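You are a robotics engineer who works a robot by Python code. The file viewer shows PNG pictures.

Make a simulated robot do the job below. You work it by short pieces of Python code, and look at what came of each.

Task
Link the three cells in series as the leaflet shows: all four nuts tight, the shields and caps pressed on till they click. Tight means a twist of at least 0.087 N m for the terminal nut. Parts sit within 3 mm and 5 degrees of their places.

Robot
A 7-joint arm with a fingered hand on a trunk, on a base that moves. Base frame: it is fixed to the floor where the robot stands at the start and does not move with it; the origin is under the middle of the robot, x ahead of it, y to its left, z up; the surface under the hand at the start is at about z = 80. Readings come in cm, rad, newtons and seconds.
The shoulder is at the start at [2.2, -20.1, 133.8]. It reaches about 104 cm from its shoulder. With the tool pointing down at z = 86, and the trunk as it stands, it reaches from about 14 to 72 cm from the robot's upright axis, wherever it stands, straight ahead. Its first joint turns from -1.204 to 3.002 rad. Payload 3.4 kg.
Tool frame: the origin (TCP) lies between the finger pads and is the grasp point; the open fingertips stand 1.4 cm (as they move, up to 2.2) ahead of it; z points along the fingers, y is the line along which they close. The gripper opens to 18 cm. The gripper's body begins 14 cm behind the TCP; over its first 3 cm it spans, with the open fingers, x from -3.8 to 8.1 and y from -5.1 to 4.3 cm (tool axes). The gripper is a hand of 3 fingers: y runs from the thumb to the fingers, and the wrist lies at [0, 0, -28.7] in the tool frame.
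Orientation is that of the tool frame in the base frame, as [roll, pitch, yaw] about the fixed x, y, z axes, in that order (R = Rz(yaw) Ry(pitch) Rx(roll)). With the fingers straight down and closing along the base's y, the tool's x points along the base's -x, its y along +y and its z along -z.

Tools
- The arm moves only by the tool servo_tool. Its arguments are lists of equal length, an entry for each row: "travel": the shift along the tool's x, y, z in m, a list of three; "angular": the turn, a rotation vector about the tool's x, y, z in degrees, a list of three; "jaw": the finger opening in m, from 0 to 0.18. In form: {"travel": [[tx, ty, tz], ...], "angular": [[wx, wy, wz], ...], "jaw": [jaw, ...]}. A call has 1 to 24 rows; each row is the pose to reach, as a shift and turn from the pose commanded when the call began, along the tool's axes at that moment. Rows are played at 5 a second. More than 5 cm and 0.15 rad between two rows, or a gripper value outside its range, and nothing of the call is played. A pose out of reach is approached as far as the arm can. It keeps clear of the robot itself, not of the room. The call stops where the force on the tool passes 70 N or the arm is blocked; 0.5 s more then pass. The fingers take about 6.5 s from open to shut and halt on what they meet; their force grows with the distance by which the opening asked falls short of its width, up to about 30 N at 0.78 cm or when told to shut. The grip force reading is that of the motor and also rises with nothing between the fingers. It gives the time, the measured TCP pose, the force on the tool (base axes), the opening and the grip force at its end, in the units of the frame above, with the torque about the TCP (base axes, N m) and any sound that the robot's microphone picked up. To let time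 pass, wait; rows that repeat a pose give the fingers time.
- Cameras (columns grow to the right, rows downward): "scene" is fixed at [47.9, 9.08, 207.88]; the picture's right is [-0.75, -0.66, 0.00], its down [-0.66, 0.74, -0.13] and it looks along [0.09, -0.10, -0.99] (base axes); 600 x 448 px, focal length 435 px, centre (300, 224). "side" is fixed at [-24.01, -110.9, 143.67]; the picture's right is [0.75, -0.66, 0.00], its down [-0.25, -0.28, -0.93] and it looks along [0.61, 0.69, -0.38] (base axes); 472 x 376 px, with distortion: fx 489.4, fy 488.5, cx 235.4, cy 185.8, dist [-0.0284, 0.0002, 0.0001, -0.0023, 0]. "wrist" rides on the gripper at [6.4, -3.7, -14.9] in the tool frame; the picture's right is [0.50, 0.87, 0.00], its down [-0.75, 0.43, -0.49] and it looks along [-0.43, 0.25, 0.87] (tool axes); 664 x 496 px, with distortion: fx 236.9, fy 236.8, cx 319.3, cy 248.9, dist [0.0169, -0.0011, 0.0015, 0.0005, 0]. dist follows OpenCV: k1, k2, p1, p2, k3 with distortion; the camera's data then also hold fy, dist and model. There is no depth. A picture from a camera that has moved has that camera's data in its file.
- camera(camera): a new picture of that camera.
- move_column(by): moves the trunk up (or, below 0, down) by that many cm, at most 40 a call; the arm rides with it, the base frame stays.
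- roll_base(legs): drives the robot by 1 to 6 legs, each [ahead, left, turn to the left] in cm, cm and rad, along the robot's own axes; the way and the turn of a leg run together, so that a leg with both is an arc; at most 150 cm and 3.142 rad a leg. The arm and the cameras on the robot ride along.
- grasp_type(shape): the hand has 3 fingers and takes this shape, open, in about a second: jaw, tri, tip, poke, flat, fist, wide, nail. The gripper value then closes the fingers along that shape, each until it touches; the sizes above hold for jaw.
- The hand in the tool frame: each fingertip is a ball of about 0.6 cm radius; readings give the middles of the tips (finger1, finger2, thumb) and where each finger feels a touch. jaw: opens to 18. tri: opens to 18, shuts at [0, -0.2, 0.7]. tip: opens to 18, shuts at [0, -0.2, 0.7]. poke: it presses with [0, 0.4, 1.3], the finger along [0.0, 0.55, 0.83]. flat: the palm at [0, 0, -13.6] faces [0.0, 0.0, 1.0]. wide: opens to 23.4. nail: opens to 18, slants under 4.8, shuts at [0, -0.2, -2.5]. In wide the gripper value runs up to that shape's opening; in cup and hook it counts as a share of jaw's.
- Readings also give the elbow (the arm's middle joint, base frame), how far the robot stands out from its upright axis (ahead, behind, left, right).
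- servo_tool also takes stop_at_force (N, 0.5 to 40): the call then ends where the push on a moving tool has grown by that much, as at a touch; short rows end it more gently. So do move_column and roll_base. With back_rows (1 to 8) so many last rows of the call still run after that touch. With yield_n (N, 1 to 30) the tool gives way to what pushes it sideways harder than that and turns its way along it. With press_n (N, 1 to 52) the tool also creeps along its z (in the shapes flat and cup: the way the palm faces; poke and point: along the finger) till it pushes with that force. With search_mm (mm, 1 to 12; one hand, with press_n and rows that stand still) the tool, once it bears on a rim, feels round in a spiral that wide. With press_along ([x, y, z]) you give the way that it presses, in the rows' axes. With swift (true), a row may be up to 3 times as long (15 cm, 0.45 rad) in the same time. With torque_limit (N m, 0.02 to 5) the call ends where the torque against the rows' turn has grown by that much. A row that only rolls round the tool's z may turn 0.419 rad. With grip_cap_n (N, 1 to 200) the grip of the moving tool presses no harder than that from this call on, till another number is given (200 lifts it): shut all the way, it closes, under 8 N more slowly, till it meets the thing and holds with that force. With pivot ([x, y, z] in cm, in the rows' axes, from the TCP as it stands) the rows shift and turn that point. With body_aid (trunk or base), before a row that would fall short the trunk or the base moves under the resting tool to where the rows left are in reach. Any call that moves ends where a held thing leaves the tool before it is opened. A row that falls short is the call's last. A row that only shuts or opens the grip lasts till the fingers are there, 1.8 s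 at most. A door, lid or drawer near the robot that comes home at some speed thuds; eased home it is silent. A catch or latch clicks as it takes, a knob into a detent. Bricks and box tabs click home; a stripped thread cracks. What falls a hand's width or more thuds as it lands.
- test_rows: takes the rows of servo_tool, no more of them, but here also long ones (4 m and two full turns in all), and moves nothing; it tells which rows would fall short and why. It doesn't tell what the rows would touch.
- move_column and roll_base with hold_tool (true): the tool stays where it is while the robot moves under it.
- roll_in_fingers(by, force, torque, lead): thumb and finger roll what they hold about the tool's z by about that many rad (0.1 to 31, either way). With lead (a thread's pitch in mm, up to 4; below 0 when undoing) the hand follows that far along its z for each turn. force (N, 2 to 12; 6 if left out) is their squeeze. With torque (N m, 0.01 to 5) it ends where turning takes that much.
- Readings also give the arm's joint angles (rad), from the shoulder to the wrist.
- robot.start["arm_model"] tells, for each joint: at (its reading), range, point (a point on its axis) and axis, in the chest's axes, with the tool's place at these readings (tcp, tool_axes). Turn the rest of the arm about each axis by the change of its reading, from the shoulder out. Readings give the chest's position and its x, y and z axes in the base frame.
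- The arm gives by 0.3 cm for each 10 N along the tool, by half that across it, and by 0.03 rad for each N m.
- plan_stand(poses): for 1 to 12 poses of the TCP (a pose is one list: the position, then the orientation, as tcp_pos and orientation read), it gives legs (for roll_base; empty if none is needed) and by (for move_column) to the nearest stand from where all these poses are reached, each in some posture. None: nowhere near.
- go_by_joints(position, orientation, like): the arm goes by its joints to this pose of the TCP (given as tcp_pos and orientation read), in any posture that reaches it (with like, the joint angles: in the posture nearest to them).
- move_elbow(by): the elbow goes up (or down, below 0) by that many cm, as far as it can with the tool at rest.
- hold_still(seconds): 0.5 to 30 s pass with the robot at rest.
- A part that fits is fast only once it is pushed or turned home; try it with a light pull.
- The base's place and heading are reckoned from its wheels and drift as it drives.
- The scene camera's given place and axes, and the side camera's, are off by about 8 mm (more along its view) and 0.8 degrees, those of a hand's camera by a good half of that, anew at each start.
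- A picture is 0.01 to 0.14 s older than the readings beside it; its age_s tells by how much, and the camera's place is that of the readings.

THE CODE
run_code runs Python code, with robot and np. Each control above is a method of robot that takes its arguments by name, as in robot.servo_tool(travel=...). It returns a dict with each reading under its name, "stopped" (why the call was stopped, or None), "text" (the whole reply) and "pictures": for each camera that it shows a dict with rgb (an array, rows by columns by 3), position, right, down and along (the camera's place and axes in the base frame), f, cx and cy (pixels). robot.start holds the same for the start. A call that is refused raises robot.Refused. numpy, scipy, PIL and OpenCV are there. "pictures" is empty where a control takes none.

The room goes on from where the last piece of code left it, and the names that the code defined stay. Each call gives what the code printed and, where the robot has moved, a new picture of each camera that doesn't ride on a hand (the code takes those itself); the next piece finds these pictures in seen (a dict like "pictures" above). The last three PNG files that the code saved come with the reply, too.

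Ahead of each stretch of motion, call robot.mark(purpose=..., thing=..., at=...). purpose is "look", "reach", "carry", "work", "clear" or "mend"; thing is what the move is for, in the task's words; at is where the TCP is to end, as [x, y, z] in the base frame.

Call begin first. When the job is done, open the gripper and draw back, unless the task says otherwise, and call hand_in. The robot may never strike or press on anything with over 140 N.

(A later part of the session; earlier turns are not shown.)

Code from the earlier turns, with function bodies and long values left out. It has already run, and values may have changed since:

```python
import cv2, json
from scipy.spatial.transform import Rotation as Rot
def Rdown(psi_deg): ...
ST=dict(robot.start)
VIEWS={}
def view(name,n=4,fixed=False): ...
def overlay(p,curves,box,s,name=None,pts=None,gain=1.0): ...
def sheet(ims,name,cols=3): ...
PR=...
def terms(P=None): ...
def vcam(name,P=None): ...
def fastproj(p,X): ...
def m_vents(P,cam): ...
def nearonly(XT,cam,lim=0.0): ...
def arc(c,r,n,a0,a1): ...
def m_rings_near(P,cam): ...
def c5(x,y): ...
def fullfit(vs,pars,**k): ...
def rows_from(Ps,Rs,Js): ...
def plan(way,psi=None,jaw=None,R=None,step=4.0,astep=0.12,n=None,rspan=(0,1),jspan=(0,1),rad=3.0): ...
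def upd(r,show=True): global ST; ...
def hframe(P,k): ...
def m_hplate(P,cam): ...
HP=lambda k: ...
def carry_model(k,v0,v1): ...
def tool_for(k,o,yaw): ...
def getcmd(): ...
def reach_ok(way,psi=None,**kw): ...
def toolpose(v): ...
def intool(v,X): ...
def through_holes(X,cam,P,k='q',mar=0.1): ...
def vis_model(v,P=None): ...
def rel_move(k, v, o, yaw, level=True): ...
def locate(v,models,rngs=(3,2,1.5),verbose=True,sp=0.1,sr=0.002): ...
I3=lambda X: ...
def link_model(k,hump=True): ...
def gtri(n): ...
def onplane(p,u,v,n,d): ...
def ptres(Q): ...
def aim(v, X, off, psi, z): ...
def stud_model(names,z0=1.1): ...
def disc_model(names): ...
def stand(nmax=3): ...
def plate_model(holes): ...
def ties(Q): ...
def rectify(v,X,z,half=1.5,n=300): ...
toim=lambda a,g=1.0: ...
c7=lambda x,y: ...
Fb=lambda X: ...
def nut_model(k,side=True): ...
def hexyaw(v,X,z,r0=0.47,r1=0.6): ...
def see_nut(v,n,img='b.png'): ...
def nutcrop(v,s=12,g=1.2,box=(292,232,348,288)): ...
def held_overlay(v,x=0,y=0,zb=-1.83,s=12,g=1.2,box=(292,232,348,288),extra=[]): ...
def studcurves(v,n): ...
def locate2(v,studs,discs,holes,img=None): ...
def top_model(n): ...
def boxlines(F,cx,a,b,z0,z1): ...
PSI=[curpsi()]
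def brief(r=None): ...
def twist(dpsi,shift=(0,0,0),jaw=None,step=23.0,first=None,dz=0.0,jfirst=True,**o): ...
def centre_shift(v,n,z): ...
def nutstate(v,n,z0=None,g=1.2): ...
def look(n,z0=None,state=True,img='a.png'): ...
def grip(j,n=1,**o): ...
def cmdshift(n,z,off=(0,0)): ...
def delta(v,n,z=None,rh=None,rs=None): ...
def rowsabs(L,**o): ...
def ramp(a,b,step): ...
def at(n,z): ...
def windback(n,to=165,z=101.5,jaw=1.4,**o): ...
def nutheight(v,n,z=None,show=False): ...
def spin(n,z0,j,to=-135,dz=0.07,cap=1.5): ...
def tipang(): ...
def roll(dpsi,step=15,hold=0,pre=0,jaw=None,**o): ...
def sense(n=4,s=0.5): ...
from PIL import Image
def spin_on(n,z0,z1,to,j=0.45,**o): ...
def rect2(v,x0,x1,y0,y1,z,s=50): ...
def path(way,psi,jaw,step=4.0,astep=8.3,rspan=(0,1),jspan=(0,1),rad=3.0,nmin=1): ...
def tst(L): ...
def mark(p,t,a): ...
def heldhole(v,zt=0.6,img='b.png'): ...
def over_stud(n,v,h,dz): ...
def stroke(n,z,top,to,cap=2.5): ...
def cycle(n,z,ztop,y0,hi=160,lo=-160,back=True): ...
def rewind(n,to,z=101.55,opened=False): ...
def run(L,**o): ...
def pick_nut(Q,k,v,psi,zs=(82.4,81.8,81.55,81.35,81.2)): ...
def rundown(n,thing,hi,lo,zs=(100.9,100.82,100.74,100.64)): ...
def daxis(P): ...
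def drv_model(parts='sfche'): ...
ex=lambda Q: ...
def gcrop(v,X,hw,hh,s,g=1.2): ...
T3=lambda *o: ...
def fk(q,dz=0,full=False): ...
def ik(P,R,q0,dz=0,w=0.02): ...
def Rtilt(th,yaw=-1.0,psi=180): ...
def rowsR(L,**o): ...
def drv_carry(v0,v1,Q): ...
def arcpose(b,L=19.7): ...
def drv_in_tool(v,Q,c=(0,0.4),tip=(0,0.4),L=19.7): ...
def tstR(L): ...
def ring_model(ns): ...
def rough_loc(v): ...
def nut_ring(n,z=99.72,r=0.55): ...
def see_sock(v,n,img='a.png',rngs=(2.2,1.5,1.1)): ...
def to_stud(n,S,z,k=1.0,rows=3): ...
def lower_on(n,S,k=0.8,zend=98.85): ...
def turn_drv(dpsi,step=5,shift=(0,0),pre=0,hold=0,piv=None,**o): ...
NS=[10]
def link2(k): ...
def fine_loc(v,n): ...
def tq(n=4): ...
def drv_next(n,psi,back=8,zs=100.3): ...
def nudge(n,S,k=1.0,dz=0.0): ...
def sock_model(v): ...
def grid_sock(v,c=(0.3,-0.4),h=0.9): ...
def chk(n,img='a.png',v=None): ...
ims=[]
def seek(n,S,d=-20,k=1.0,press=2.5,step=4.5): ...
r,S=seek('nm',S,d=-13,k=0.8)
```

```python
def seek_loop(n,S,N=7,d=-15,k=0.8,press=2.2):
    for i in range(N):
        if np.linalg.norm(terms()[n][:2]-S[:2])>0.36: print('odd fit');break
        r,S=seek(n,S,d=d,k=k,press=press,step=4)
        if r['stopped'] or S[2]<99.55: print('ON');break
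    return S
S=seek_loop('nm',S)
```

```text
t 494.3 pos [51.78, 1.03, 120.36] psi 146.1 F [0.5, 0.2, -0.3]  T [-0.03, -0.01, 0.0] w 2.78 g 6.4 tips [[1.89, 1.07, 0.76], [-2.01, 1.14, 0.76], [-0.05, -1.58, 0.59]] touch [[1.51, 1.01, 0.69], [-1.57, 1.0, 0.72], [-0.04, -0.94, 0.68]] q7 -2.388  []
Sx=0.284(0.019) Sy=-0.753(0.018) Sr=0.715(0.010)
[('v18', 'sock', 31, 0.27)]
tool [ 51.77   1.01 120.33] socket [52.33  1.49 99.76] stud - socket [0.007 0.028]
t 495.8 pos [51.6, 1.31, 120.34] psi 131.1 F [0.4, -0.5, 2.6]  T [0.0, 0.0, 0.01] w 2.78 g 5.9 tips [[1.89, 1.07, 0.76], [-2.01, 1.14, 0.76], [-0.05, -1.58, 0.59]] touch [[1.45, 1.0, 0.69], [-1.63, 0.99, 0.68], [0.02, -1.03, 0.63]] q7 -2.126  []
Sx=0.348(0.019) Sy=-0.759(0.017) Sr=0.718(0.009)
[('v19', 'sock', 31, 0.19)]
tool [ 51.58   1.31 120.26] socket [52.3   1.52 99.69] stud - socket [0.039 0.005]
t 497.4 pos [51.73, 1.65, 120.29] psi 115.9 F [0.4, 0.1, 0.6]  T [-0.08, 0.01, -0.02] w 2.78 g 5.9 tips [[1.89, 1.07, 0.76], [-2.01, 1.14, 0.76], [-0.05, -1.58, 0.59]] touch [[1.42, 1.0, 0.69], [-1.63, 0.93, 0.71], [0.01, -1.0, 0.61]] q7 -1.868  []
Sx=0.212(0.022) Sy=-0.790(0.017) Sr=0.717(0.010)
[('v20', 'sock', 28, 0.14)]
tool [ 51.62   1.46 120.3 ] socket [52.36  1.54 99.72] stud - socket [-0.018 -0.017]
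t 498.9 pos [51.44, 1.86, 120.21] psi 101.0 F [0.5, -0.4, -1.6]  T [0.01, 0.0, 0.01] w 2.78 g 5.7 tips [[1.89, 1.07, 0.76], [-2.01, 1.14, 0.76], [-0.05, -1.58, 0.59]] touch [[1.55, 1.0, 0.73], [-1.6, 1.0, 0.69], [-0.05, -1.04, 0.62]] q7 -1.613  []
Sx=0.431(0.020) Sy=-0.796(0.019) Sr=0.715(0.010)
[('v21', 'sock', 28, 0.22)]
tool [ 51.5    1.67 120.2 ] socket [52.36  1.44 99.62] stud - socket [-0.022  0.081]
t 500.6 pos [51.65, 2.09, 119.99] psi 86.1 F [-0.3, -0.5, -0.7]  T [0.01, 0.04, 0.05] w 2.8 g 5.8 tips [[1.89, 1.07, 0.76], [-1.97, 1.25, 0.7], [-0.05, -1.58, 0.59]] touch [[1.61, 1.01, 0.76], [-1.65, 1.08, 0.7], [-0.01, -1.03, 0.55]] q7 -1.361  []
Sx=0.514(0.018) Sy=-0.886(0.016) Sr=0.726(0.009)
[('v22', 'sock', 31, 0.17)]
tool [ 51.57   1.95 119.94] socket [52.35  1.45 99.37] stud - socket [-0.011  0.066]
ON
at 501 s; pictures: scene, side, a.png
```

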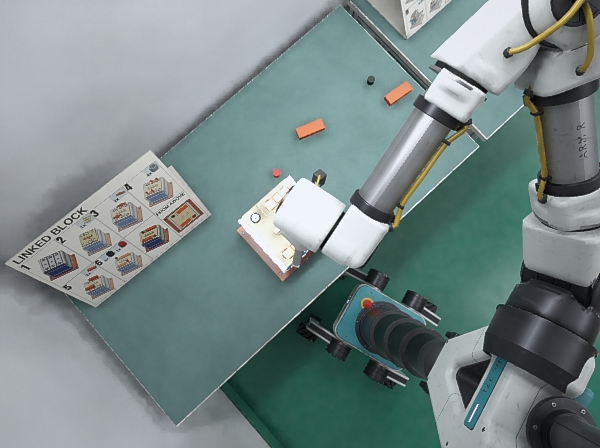

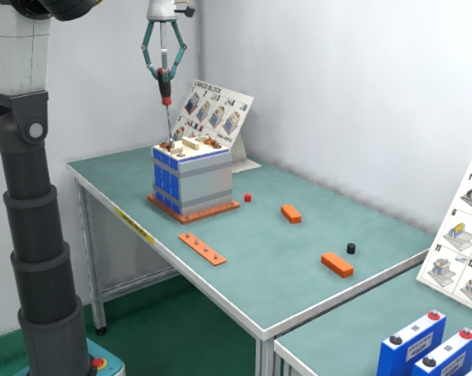

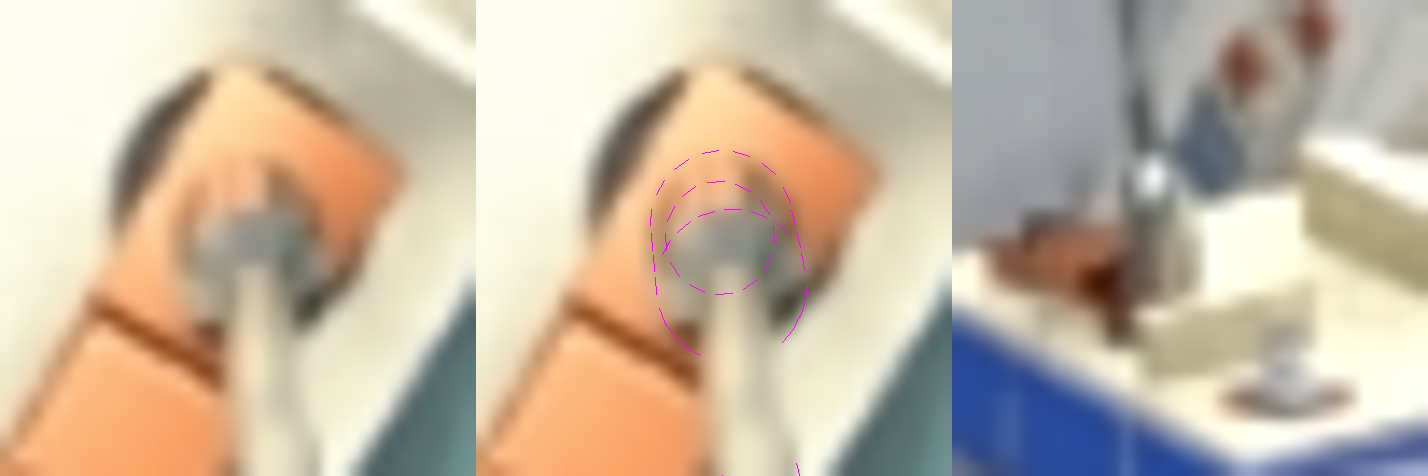

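```python
def straighten(goal=(0.05,0.15),rows=4,**o):
    c,R=getcmd();d=R.apply([PR['Sx']-goal[0],PR['Sy']-goal[1],0]);d[2]=0
    r=rowsR([(c+d*(i+1)/rows,R,0) for i in range(rows)],press_n=3,**o);PR['Sx'],PR['Sy']=goal;return r
r=straighten()
def grid_c(): return (PR['Sx'],PR['Sy'])
def chk(n,img='a.png',v=None):
    if v is None: NS[0]+=1;v='v%d'%NS[0];view(v,fixed=True)
    rough_loc(v);grid_sock(v,grid_c(),0.4);fine_loc(v,n);return see_sock(v,n,img,rngs=(1.2,1.0))
S=chk('nm');t0=tq(2)
assert S[2]<99.5 and np.linalg.norm(terms()['nm'][:2]-S[:2])<0.25
r=turn_drv(-90,step=4,press_n=3,torque_limit=0.06)
t1=tq(3)
```

```text
t 501.8 pos [52.66, 1.64, 119.68] psi 86.1 F [-0.5, 0.0, -1.3]  T [0.03, 0.02, 0.0] w 2.78 g 6.2 tips [[1.89, 1.07, 0.76], [-1.96, 1.17, 0.73], [-0.05, -1.58, 0.59]] touch [[1.48, 1.01, 0.73], [-1.67, 0.99, 0.72], [0.05, -0.98, 0.62]] q7 -1.391  []
Sx=0.168(0.021) Sy=0.062(0.017) Sr=0.728(0.010)
[('v23', 'sock', 32, 0.23)]
tool [ 52.54   1.53 119.74] socket [52.36  1.46 99.17] stud - socket [-0.016  0.065]
Tz [0.01, -0.02] mean -0.005 F [-0.48, 0.43, -1.11] z 119.67
t 508.2 pos [52.83, 1.29, 119.57] psi 14.9 F [0.0, -0.7, 0.0]  T [0.02, 0.02, 0.04] w 2.81 g 5.9 tips [[1.89, 0.93, 0.61], [-1.96, 1.17, 0.73], [-0.05, -1.58, 0.59]] touch [[1.42, 0.89, 0.59], [-1.53, 1.02, 0.76], [-0.01, -1.03, 0.59]] q7 -0.176 stopped in row 19: the torque grew by the amount asked; the commanded pose is now the measured one []
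Tz [0.07, 0.05, 0.03] mean 0.050 F [-0.65, -0.2, 0.84] z 119.57
at 510 s; pictures: scene, side, a.png
```

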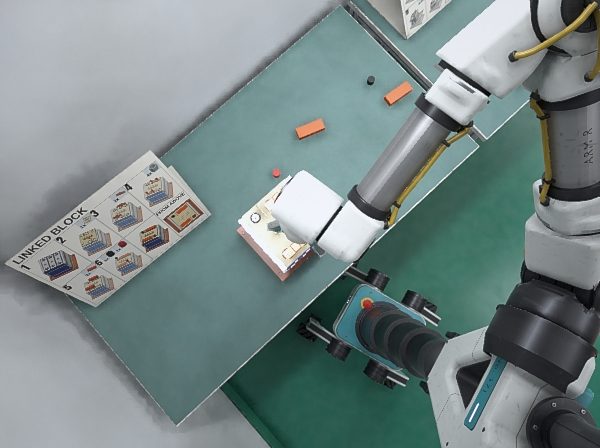

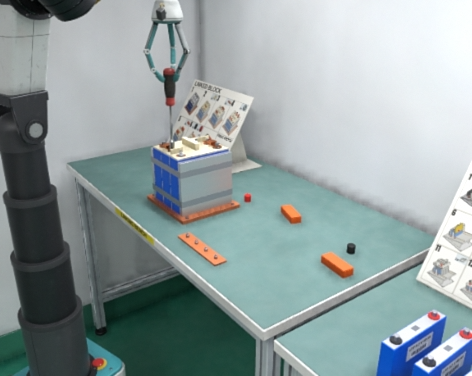

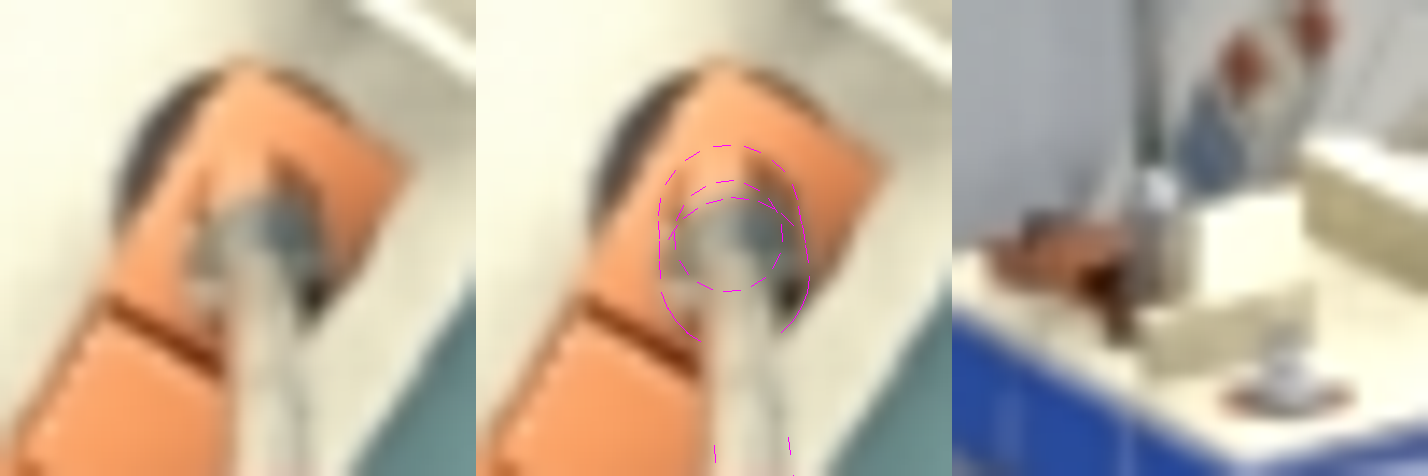

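```python
def tighten(t,goal=0.15,N=6):
    for i in range(N):
        if t>=goal-0.018: return t
        r=turn_drv(-16,step=1.6,torque_limit=float(np.clip(goal-t,0.03,0.1)))
        t=tq(4)
    return t
t=tighten(t1)
```

```text
t 512.3 pos [52.85, 1.27, 119.58] psi -0.9 F [0.2, -0.1, -0.6]  T [0.0, 0.02, 0.14] w 2.8 g 6.3 tips [[1.97, 0.9, 0.6], [-1.93, 1.11, 0.72], [-0.05, -1.58, 0.59]] touch [[1.64, 0.94, 0.67], [-1.5, 1.0, 0.74], [0.13, -1.08, 0.61]] q7 0.136  []
Tz [0.12, 0.12, 0.12, 0.12] mean 0.120 F [-0.8, 0.07, 0.21] z 119.58
t 517.0 pos [52.7, 1.3, 119.59] psi -8.5 F [-1.0, -0.4, 0.2]  T [0.05, 0.03, 0.13] w 2.61 g 6.4 tips [[1.9, 1.08, 0.72], [-1.93, 0.97, 0.84], [0.03, -1.54, 0.74]] touch [[1.47, 0.92, 0.69], [-1.51, 0.89, 0.69], [0.1, -1.09, 0.74]] q7 0.26 stopped in row 6: the torque grew by the amount asked; the commanded pose is now the measured one []
Tz [0.15, 0.11, 0.13, 0.12] mean 0.128 F [-0.83, -0.02, 0.23] z 119.59
t 520.6 pos [52.66, 1.32, 119.59] psi -14.4 F [-1.2, 0.3, -0.4]  T [0.06, -0.03, 0.14] w 2.61 g 5.6 tips [[2.05, 1.05, 0.78], [-1.97, 1.08, 0.77], [0.03, -1.54, 0.74]] touch [[1.62, 0.9, 0.7], [-1.46, 0.89, 0.72], [0.01, -1.06, 0.76]] q7 0.356 stopped in row 5: the torque grew by the amount asked; the commanded pose is now the measured one []
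Tz [0.14, 0.14, 0.15, 0.15] mean 0.145 F [-1.07, -0.38, -0.05] z 119.59
at 523 s; pictures: scene, side
```

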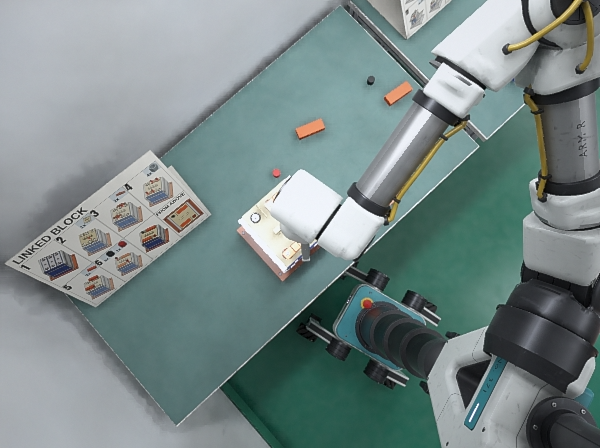

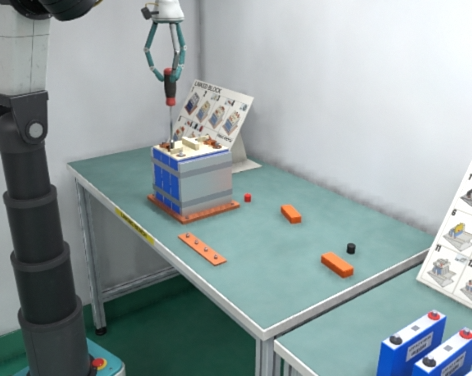

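```python
def drv_next(n,psi,back=7,zs=100.3,zc=101.3):
    c,R=getcmd();pv=c+R.apply([PR['Sx'],PR['Sy'],0]);yv=R.as_matrix()[:,1];p0=np.degrees(np.arctan2(-yv[0],yv[1]));p0+=360*round((PSI[0]-p0)/360)
    Z=Rot.from_euler('z',back,degrees=True);c1=pv+Z.apply(c-pv);zl=zc+0.72+PR['SL']
    L=[(c1,p0+back,0),(c1+[0,0,0.6],p0+back,0),([c1[0],c1[1],zl],p0+back,0)]
    tg=np.array(at(n,zl))-Rdown(psi).apply([PR['Sx'],PR['Sy'],0]);s=np.array(L[-1][0]);ze=zs+0.72+PR['SL']
    k=max(4,int(np.linalg.norm(tg-s)/1.3));f=0.5-0.5*np.cos(np.pi*(np.arange(k)+1)/k);a0=p0+back
    L+=[(s+(tg-s)*x,a0+8*(i+1),0) for i,x in enumerate(f)];a0+=8*k
    L+=[(tg,a,0) for a in ramp(a0,psi-8,22)]+[([tg[0],tg[1],(zl+ze)/2],psi-2,0),([tg[0],tg[1],ze],psi,0)]
    assert tst(L);return run(L)
mark('carry','nut driver',at('fm',120.9))
r=drv_next('fm',150)
def chk(n,img='a.png',v=None,h=0.4):
    if v is None: NS[0]+=1;v='v%d'%NS[0];view(v,fixed=True)
    rough_loc(v);grid_sock(v,grid_c(),h);fine_loc(v,n);return see_sock(v,n,img,rngs=(1.2,1.0))
S=chk('fm',h=0.9);print(ST['joint angles'])
```

```text
17 every row is in reach
fingertips at the last pose, as now bent (base frame): [[65.6, -1.5, 120.1], [62.1, 0.4, 120.1], [65.1, 1.7, 120.1]]
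t 526.6 pos [64.5, 0.4, 121.51] psi 150.3 F [1.0, 1.2, 13.8]  T [-0.09, -0.06, 0.01] w 2.3 g 5.8 tips [[1.57, 0.8, 0.6], [-1.46, 0.81, 0.7], [0.05, -1.52, 0.58]] touch [[1.58, 0.73, 1.11], [-1.11, 0.57, 0.71], [0.2, -1.04, 0.56]] q7 -2.765  []
Sx=1.128(0.021) Sy=-0.162(0.022) Sr=0.720(0.010)
[('v24', 'sock', 27, 0.32)]
tool [ 64.44   0.29 121.57] socket [ 65.61  -0.03 101.01] stud - socket [-1.136  0.301]
[-1.075, 2.466, 1.164, 2.018, 1.878, -1.337, -2.765]
at 527 s; pictures: scene, side, a.png
```

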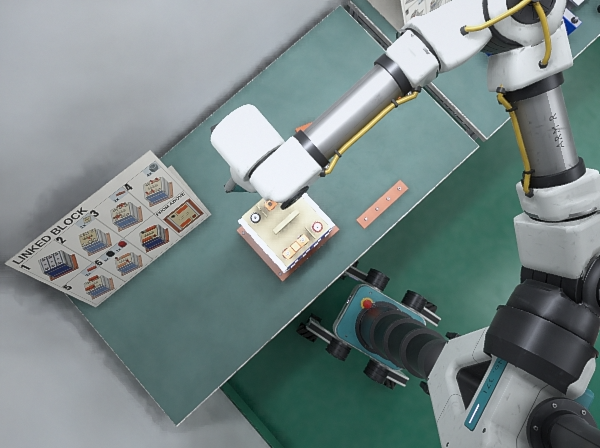

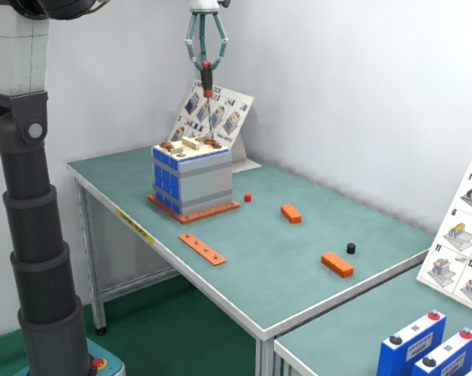

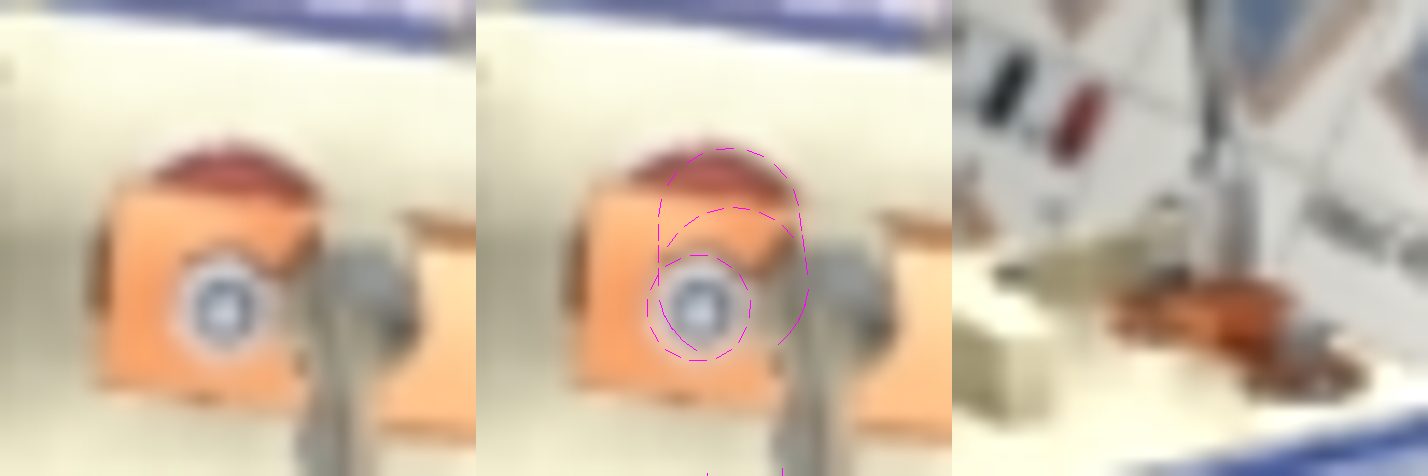

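```python
print(ST['text'])
ims=[overlay(VIEWS[v],[],(260,140,380,300),5) for v in ('v23','v24')]
sheet(ims,'a.png',2)
sheet([overlay(VIEWS['v23']['side'],[],(145,40,205,160),8),overlay(VIEWS['v24']['side'],[],(180,35,240,155),8)],'b.png',2)
```

```text
time: 526.6
tcp_pos: [64.5, 0.4, 121.51]
orientation: [-3.133, -0.006, -0.519]
ft_force: [1.0, 1.2, 13.8]
torque: [-0.09, -0.06, 0.01]
gripper_width: 2.3
grasp_force: 5.8
shape: tip
fingertips: [[1.57, 0.8, 0.6], [-1.46, 0.81, 0.7], [0.05, -1.52, 0.58]]
touch: [[1.58, 0.73, 1.11], [-1.11, 0.57, 0.71], [0.2, -1.04, 0.56]]
joint angles: [-1.075, 2.466, 1.164, 2.018, 1.878, -1.337, -2.765]
elbow: [49.65, -32.34, 157.62]
joints allow a turn about the tool's z of: [5.76, -0.175]
trunk travel left (down, up): [-54.0, 0.2]
robot x, y, heading: [10.51, 2.52, 0.202]
stands out: [61.7, 27.0, 27.0, 50.2]
chest position: [11.25, 2.07, 143.38]
chest axes: [[0.9797, 0.2003, -0.0007], [-0.2003, 0.9797, 0.0031], [0.0013, -0.0029, 1.0]]
at 527 s; pictures: a.png, b.png
```

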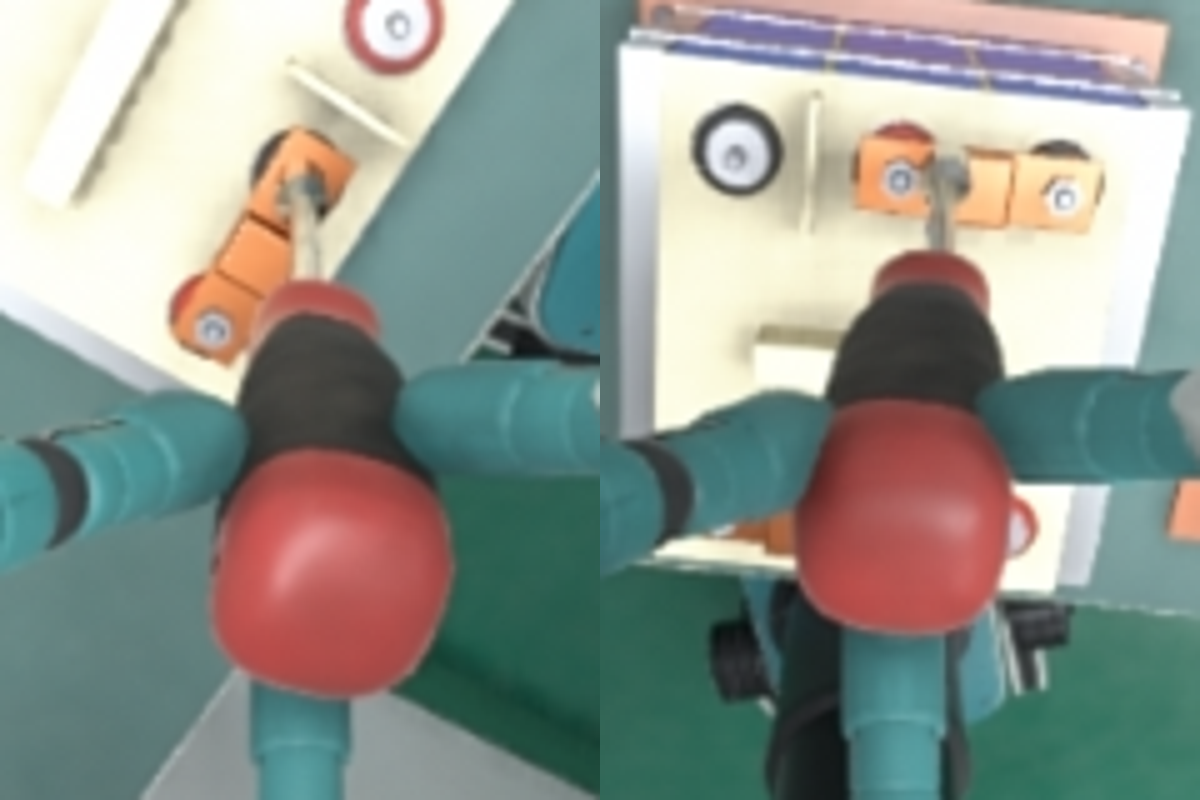

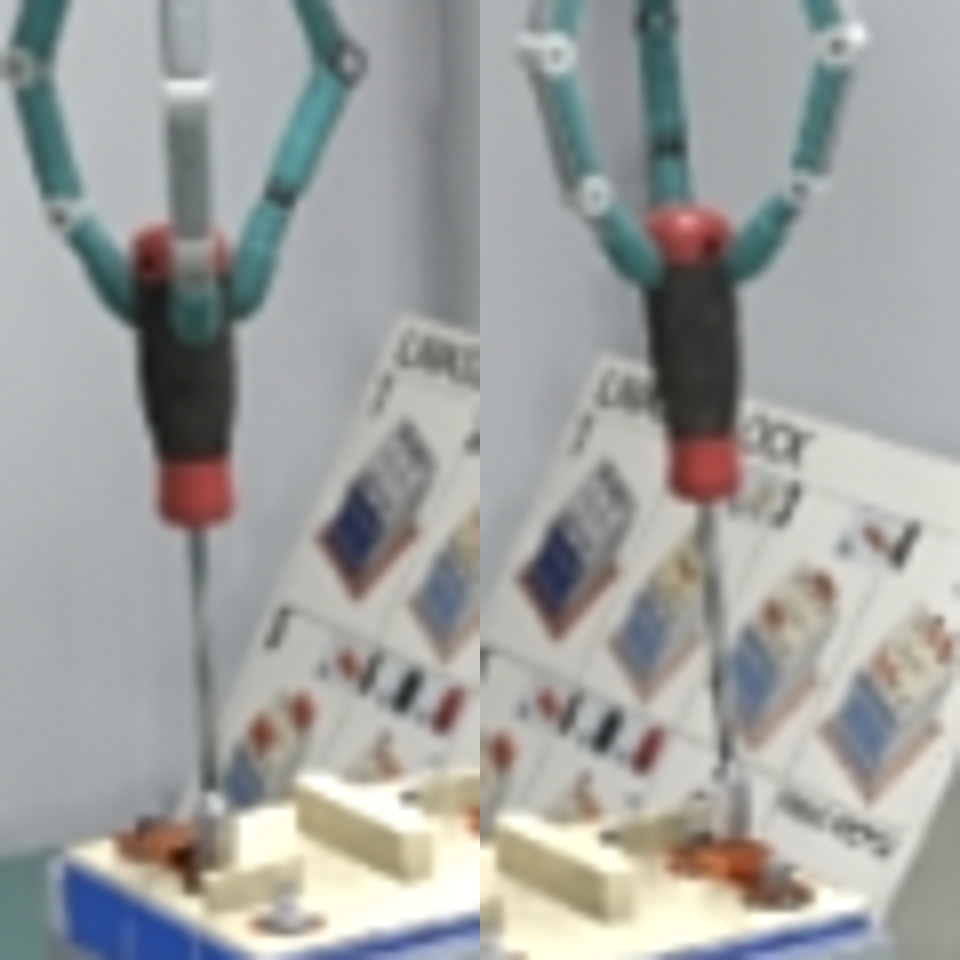

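```python
mark('mend','nut driver',at('fm',122.2))
c,R=getcmd();print(c)
r=rowsR([([c[0],c[1],z],R,0) for z in (121.4,121.85,122.2)])
PR.update(SL=21.1,Sx=1.0,Sy=1.2,Cx=0.0,Cy=0.05)
S=chk('fm',h=0.8)
sheet([overlay(VIEWS[v],[],(260,140,380,300),5) for v in ('v24','v%d'%NS[0])],'b.png',2)
```

```text
[ 64.302   0.419 120.793]
t 527.8 pos [64.33, 0.43, 122.22] psi 150.0 F [0.7, 0.3, -0.6]  T [-0.01, 0.01, 0.0] w 2.29 g 5.4 tips [[1.61, 0.77, 0.76], [-1.46, 0.81, 0.7], [-0.03, -1.32, 0.64]] touch [[1.47, 0.55, 0.73], [-1.11, 0.55, 0.7], [0.14, -1.1, 0.65]] q7 -2.763  []
Sx=1.356(0.021) Sy=0.945(0.018) Sr=0.714(0.009)
[('v25', 'sock', 32, 0.2)]
tool [ 64.31   0.19 122.3 ] socket [ 64.95  -1.18 100.47] stud - socket [-0.478  1.449]
at 528 s; pictures: scene, side, a.png, b.png
```

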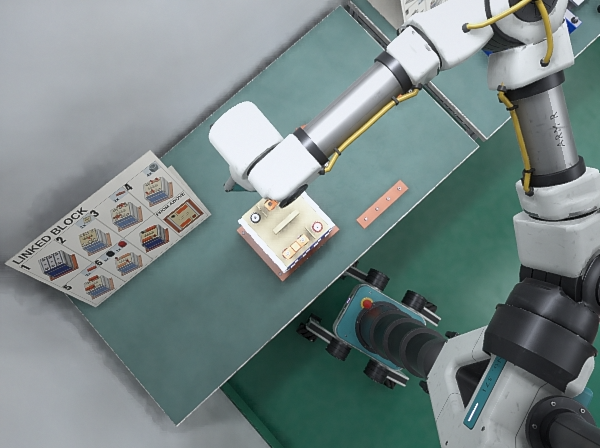

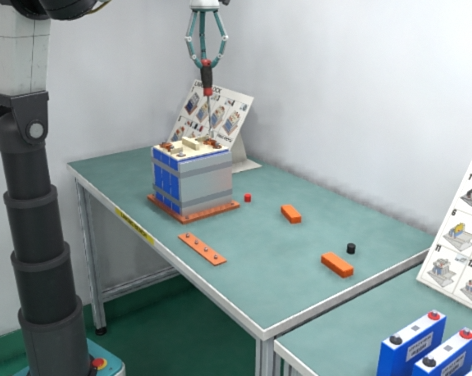

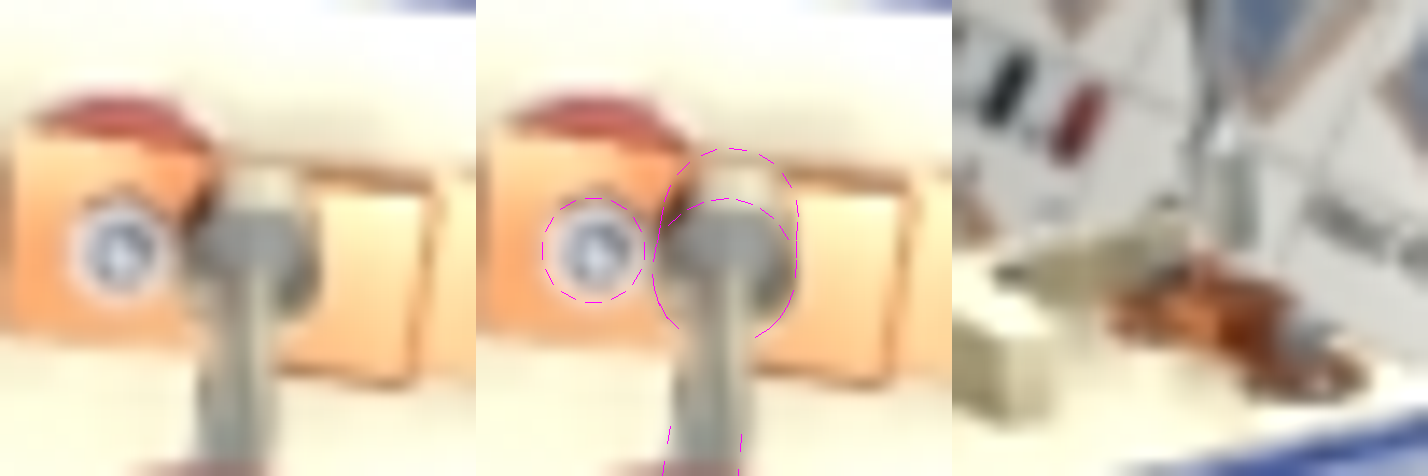

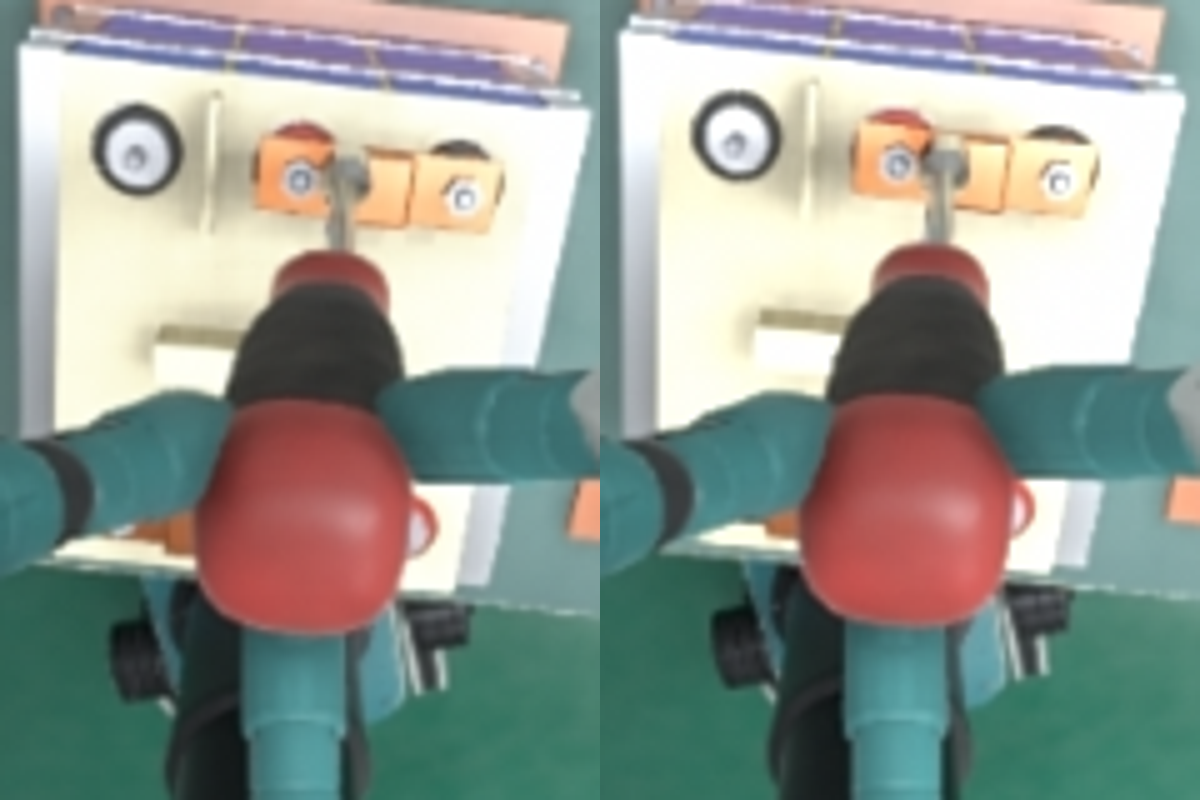

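```python
def upright_to(n,v,z):
    c,R=getcmd();o,Rt=toolpose(v);s=np.array([PR['Sx'],PR['Sy'],0.72+PR['SL']]);d=Rt@(s-[PR['Cx'],PR['Cy'],0.72]);d/=np.linalg.norm(d)
    w=np.cross(d,[0,0,-1]);dR=Rot.from_rotvec(w);t=np.array(at(n,z))-dR.apply(Rt@s);sh=t-o;print('tilt',np.degrees(w).round(1),'shift',sh.round(2))
    L=[(c+sh*f,Rot.from_rotvec(w*f)*R,0) for f in (0.2,0.5,0.8,1.0)];assert tstR(L);return rowsR(L,stop_at_force=3)
r=upright_to('fm','v25',100.25)
S=chk('fm',h=0.5);print(ST['joint angles'])
```

```text
tilt [3.6 1.8 0. ] shift [ 0.21  0.08 -0.17]
4 every row is in reach
fingertips at the last pose, as now bent (base frame): [[65.6, -1.0, 121.3], [62.8, 0.6, 121.4], [65.2, 1.7, 121.5]]
t 529.0 pos [64.55, 0.52, 122.08] psi 149.9 F [0.1, -0.5, -1.3]  T [0.01, 0.04, -0.03] w 2.27 g 6.4 tips [[1.61, 0.77, 0.76], [-1.67, 0.79, 0.73], [-0.03, -1.32, 0.64]] touch [[1.48, 0.43, 0.66], [-1.13, 0.62, 0.73], [0.24, -1.06, 0.6]] q7 -2.81  []
Sx=1.781(0.024) Sy=0.974(0.020) Sr=0.723(0.011)
[('v26', 'sock', 30, 0.38)]
tool [ 64.6    0.11 122.17] socket [ 64.94  -0.3  100.26] stud - socket [-0.47   0.576]
[-1.075, 2.436, 1.182, 1.997, 1.93, -1.326, -2.81]
at 529 s; pictures: scene, side, a.png
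```

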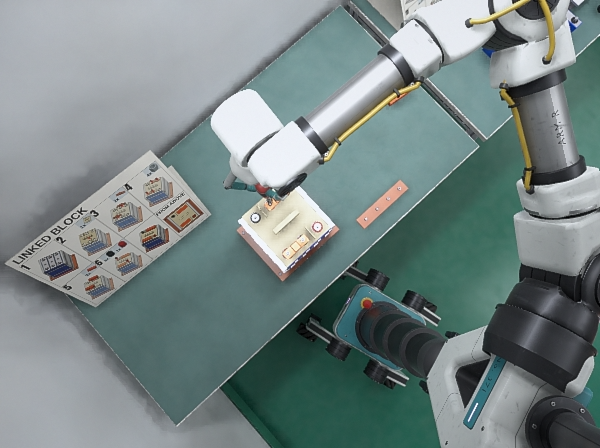

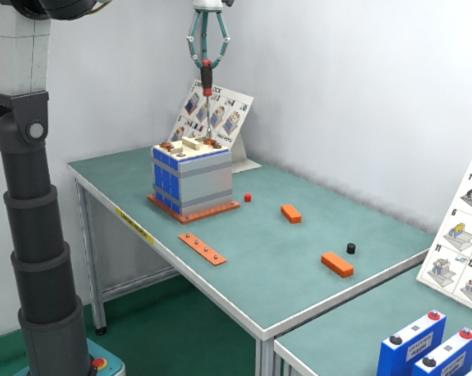

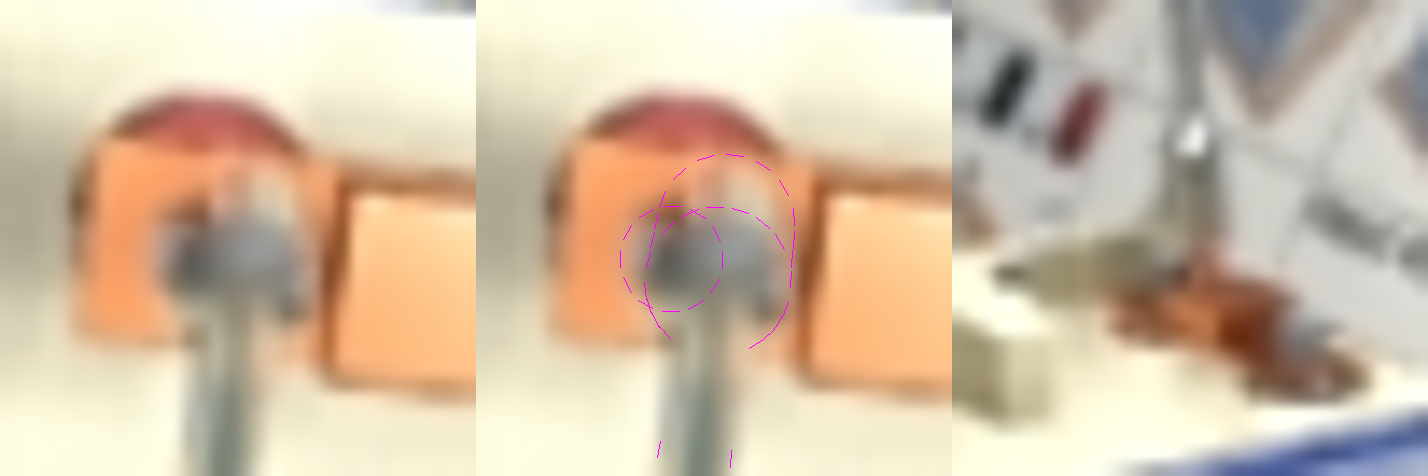

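```python
r=to_stud('fm',S,100.15,k=0.9)
S=chk('fm',h=0.5)
```

```text
t 530.0 pos [64.2, 0.98, 122.07] psi 150.0 F [-0.2, 0.2, -1.7]  T [-0.01, -0.03, 0.03] w 2.27 g 5.8 tips [[1.61, 0.77, 0.76], [-1.67, 0.79, 0.73], [-0.03, -1.32, 0.64]] touch [[1.52, 0.52, 0.76], [-1.0, 0.47, 0.7], [0.24, -1.1, 0.63]] q7 -2.794  []
Sx=1.570(0.020) Sy=1.004(0.016) Sr=0.709(0.009)
[('v27', 'sock', 31, 0.18)]
tool [ 64.13   0.74 122.03] socket [ 64.31   0.46 100.14] stud - socket [ 0.159 -0.185]
at 530 s; pictures: scene, side, a.png
```

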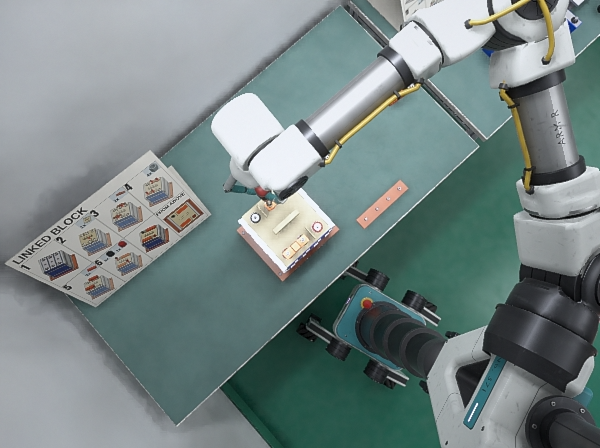

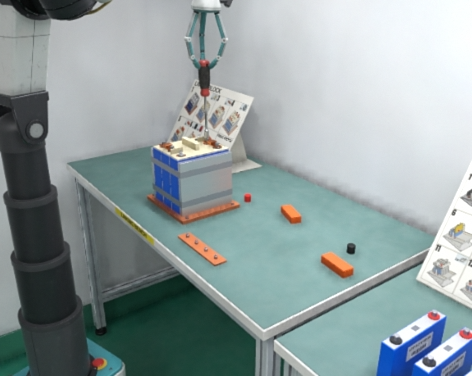

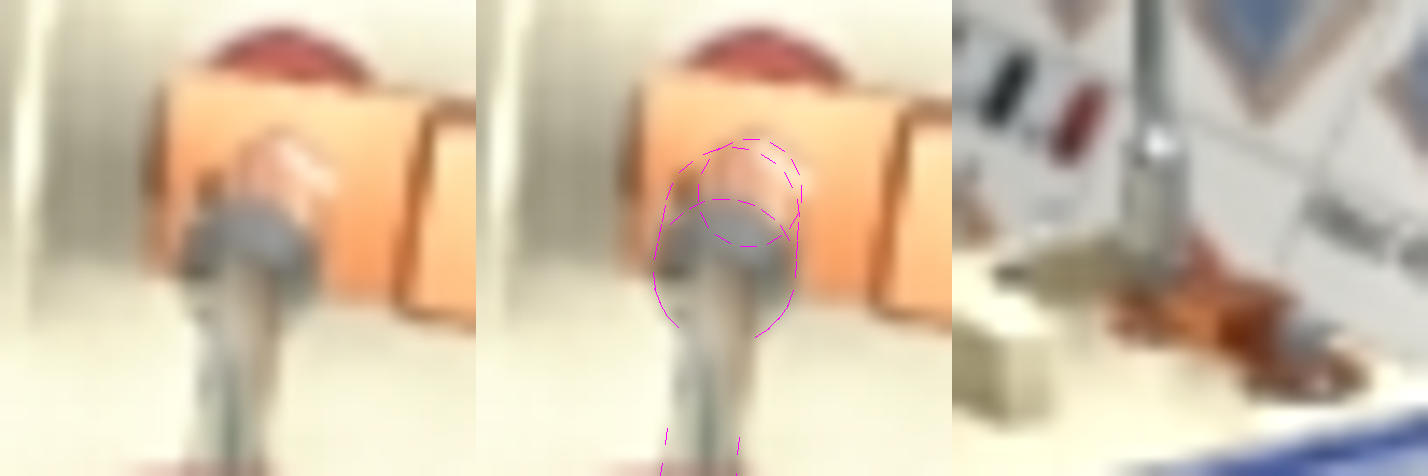

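```python
mark('work','second nut',at('fm',121))
r=lower_on('fm',S,k=0.6,zend=99.2)
S=chk('fm',h=0.5)
```

```text
t 531.2 pos [64.21, 0.9, 121.66] psi 150.0 F [0.0, -0.2, -1.1]  T [-0.01, 0.01, 0.0] w 2.27 g 5.9 tips [[1.7, 0.74, 0.62], [-1.67, 0.79, 0.73], [0.0, -1.49, 0.61]] touch [[1.53, 0.51, 0.73], [-1.12, 0.52, 0.71], [0.28, -1.04, 0.58]] q7 -2.796 stopped in row 3: the force on the tool changed by as much as was asked; the commanded pose now lies on the row's line, as far along as the tool got []
Sx=1.622(0.022) Sy=0.937(0.022) Sr=0.712(0.011)
[('v28', 'sock', 30, 0.37)]
tool [ 64.23   0.72 121.68] socket [64.44  0.44 99.78] stud - socket [ 0.027 -0.166]
at 531 s; pictures: scene, side, a.png
```

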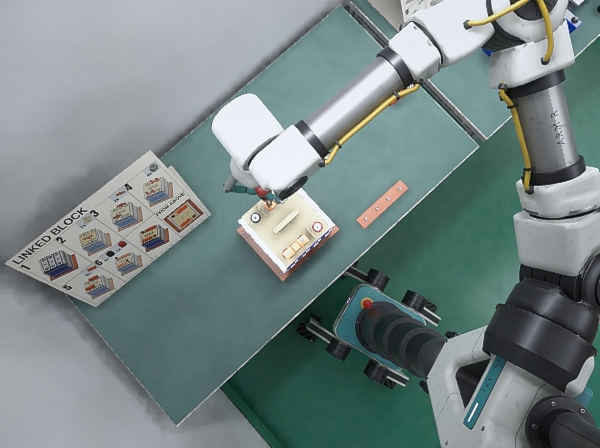

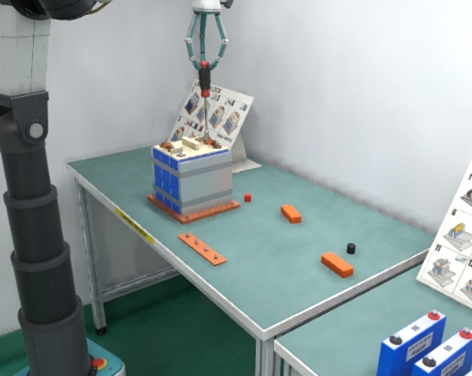

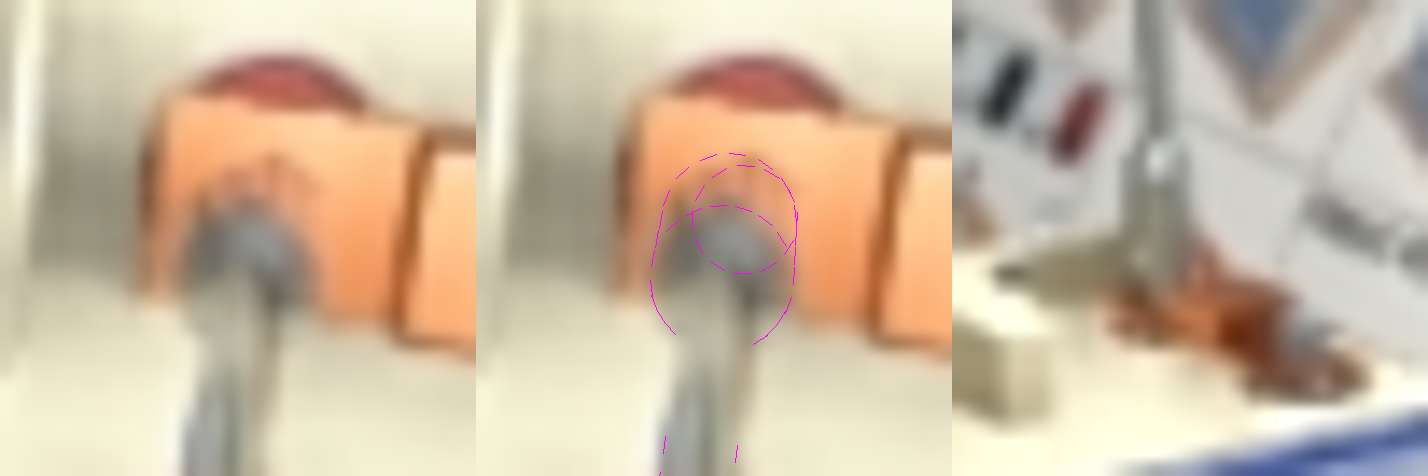

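```python
S=seek_loop('fm',S,N=8)
print(ST['joint angles'])
```

```text
t 532.8 pos [64.25, 0.86, 121.67] psi 134.9 F [0.1, -0.9, 1.6]  T [0.01, -0.02, 0.05] w 2.28 g 6.1 tips [[1.7, 0.74, 0.62], [-1.67, 0.79, 0.73], [0.0, -1.49, 0.61]] touch [[1.48, 0.5, 0.82], [-1.1, 0.48, 0.75], [0.15, -1.11, 0.64]] q7 -2.534  []
Sx=1.690(0.023) Sy=0.788(0.018) Sr=0.696(0.010)
[('v29', 'sock', 31, 0.23)]
tool [ 64.23   0.57 121.65] socket [64.54  0.41 99.75] stud - socket [-0.064 -0.134]
t 534.3 pos [64.3, 0.85, 121.66] psi 120.2 F [0.5, 0.6, 1.0]  T [-0.02, -0.02, 0.02] w 2.33 g 6.2 tips [[1.7, 0.74, 0.62], [-1.58, 0.72, 0.71], [0.0, -1.49, 0.61]] touch [[1.57, 0.54, 0.73], [-1.05, 0.49, 0.74], [0.2, -1.04, 0.59]] q7 -2.269  []
Sx=1.691(0.022) Sy=0.807(0.017) Sr=0.716(0.010)
[('v30', 'sock', 30, 0.2)]
tool [ 64.33   0.61 121.66] socket [64.49  0.37 99.76] stud - socket [-0.02  -0.095]
t 535.9 pos [64.29, 0.69, 121.72] psi 105.0 F [-0.5, -1.5, 0.5]  T [-0.01, -0.04, 0.01] w 2.33 g 5.7 tips [[1.7, 0.74, 0.62], [-1.58, 0.72, 0.71], [0.0, -1.49, 0.61]] touch [[1.43, 0.48, 0.84], [-1.11, 0.46, 0.75], [0.21, -1.11, 0.65]] q7 -1.998  []
Sx=1.726(0.022) Sy=0.738(0.015) Sr=0.714(0.010)
[('v31', 'sock', 31, 0.19)]
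tool [ 64.32   0.58 121.61] socket [64.47  0.32 99.71] stud - socket [ 0.002 -0.053]
t 537.5 pos [64.58, 0.68, 121.66] psi 90.0 F [0.0, -0.6, 0.5]  T [-0.07, -0.04, 0.02] w 2.34 g 6.4 tips [[1.7, 0.74, 0.62], [-1.58, 0.72, 0.71], [0.0, -1.49, 0.61]] touch [[1.43, 0.41, 0.79], [-1.18, 0.45, 0.66], [0.21, -1.09, 0.6]] q7 -1.728  []
Sx=1.755(0.021) Sy=0.729(0.016) Sr=0.712(0.010)
[('v32', 'sock', 30, 0.17)]
tool [ 64.5   0.7 121.6] socket [64.53  0.26 99.71] stud - socket [-0.058  0.015]
t 539.0 pos [64.58, 0.76, 121.61] psi 75.3 F [-0.1, -1.1, 1.2]  T [-0.01, 0.03, 0.0] w 2.43 g 5.5 tips [[1.7, 0.74, 0.62], [-1.61, 0.79, 0.65], [-0.01, -1.4, 0.59]] touch [[1.43, 0.55, 0.79], [-1.18, 0.52, 0.69], [0.19, -1.15, 0.6]] q7 -1.466  []
Sx=1.743(0.022) Sy=0.638(0.018) Sr=0.715(0.010)
[('v33', 'sock', 29, 0.23)]
tool [ 64.46   0.7  121.26] socket [64.38  0.25 99.36] stud - socket [0.088 0.022]
ON
[-0.927, 2.501, 0.99, 2.065, 1.918, -1.161, -1.466]
at 539 s; pictures: scene, side, a.png
```

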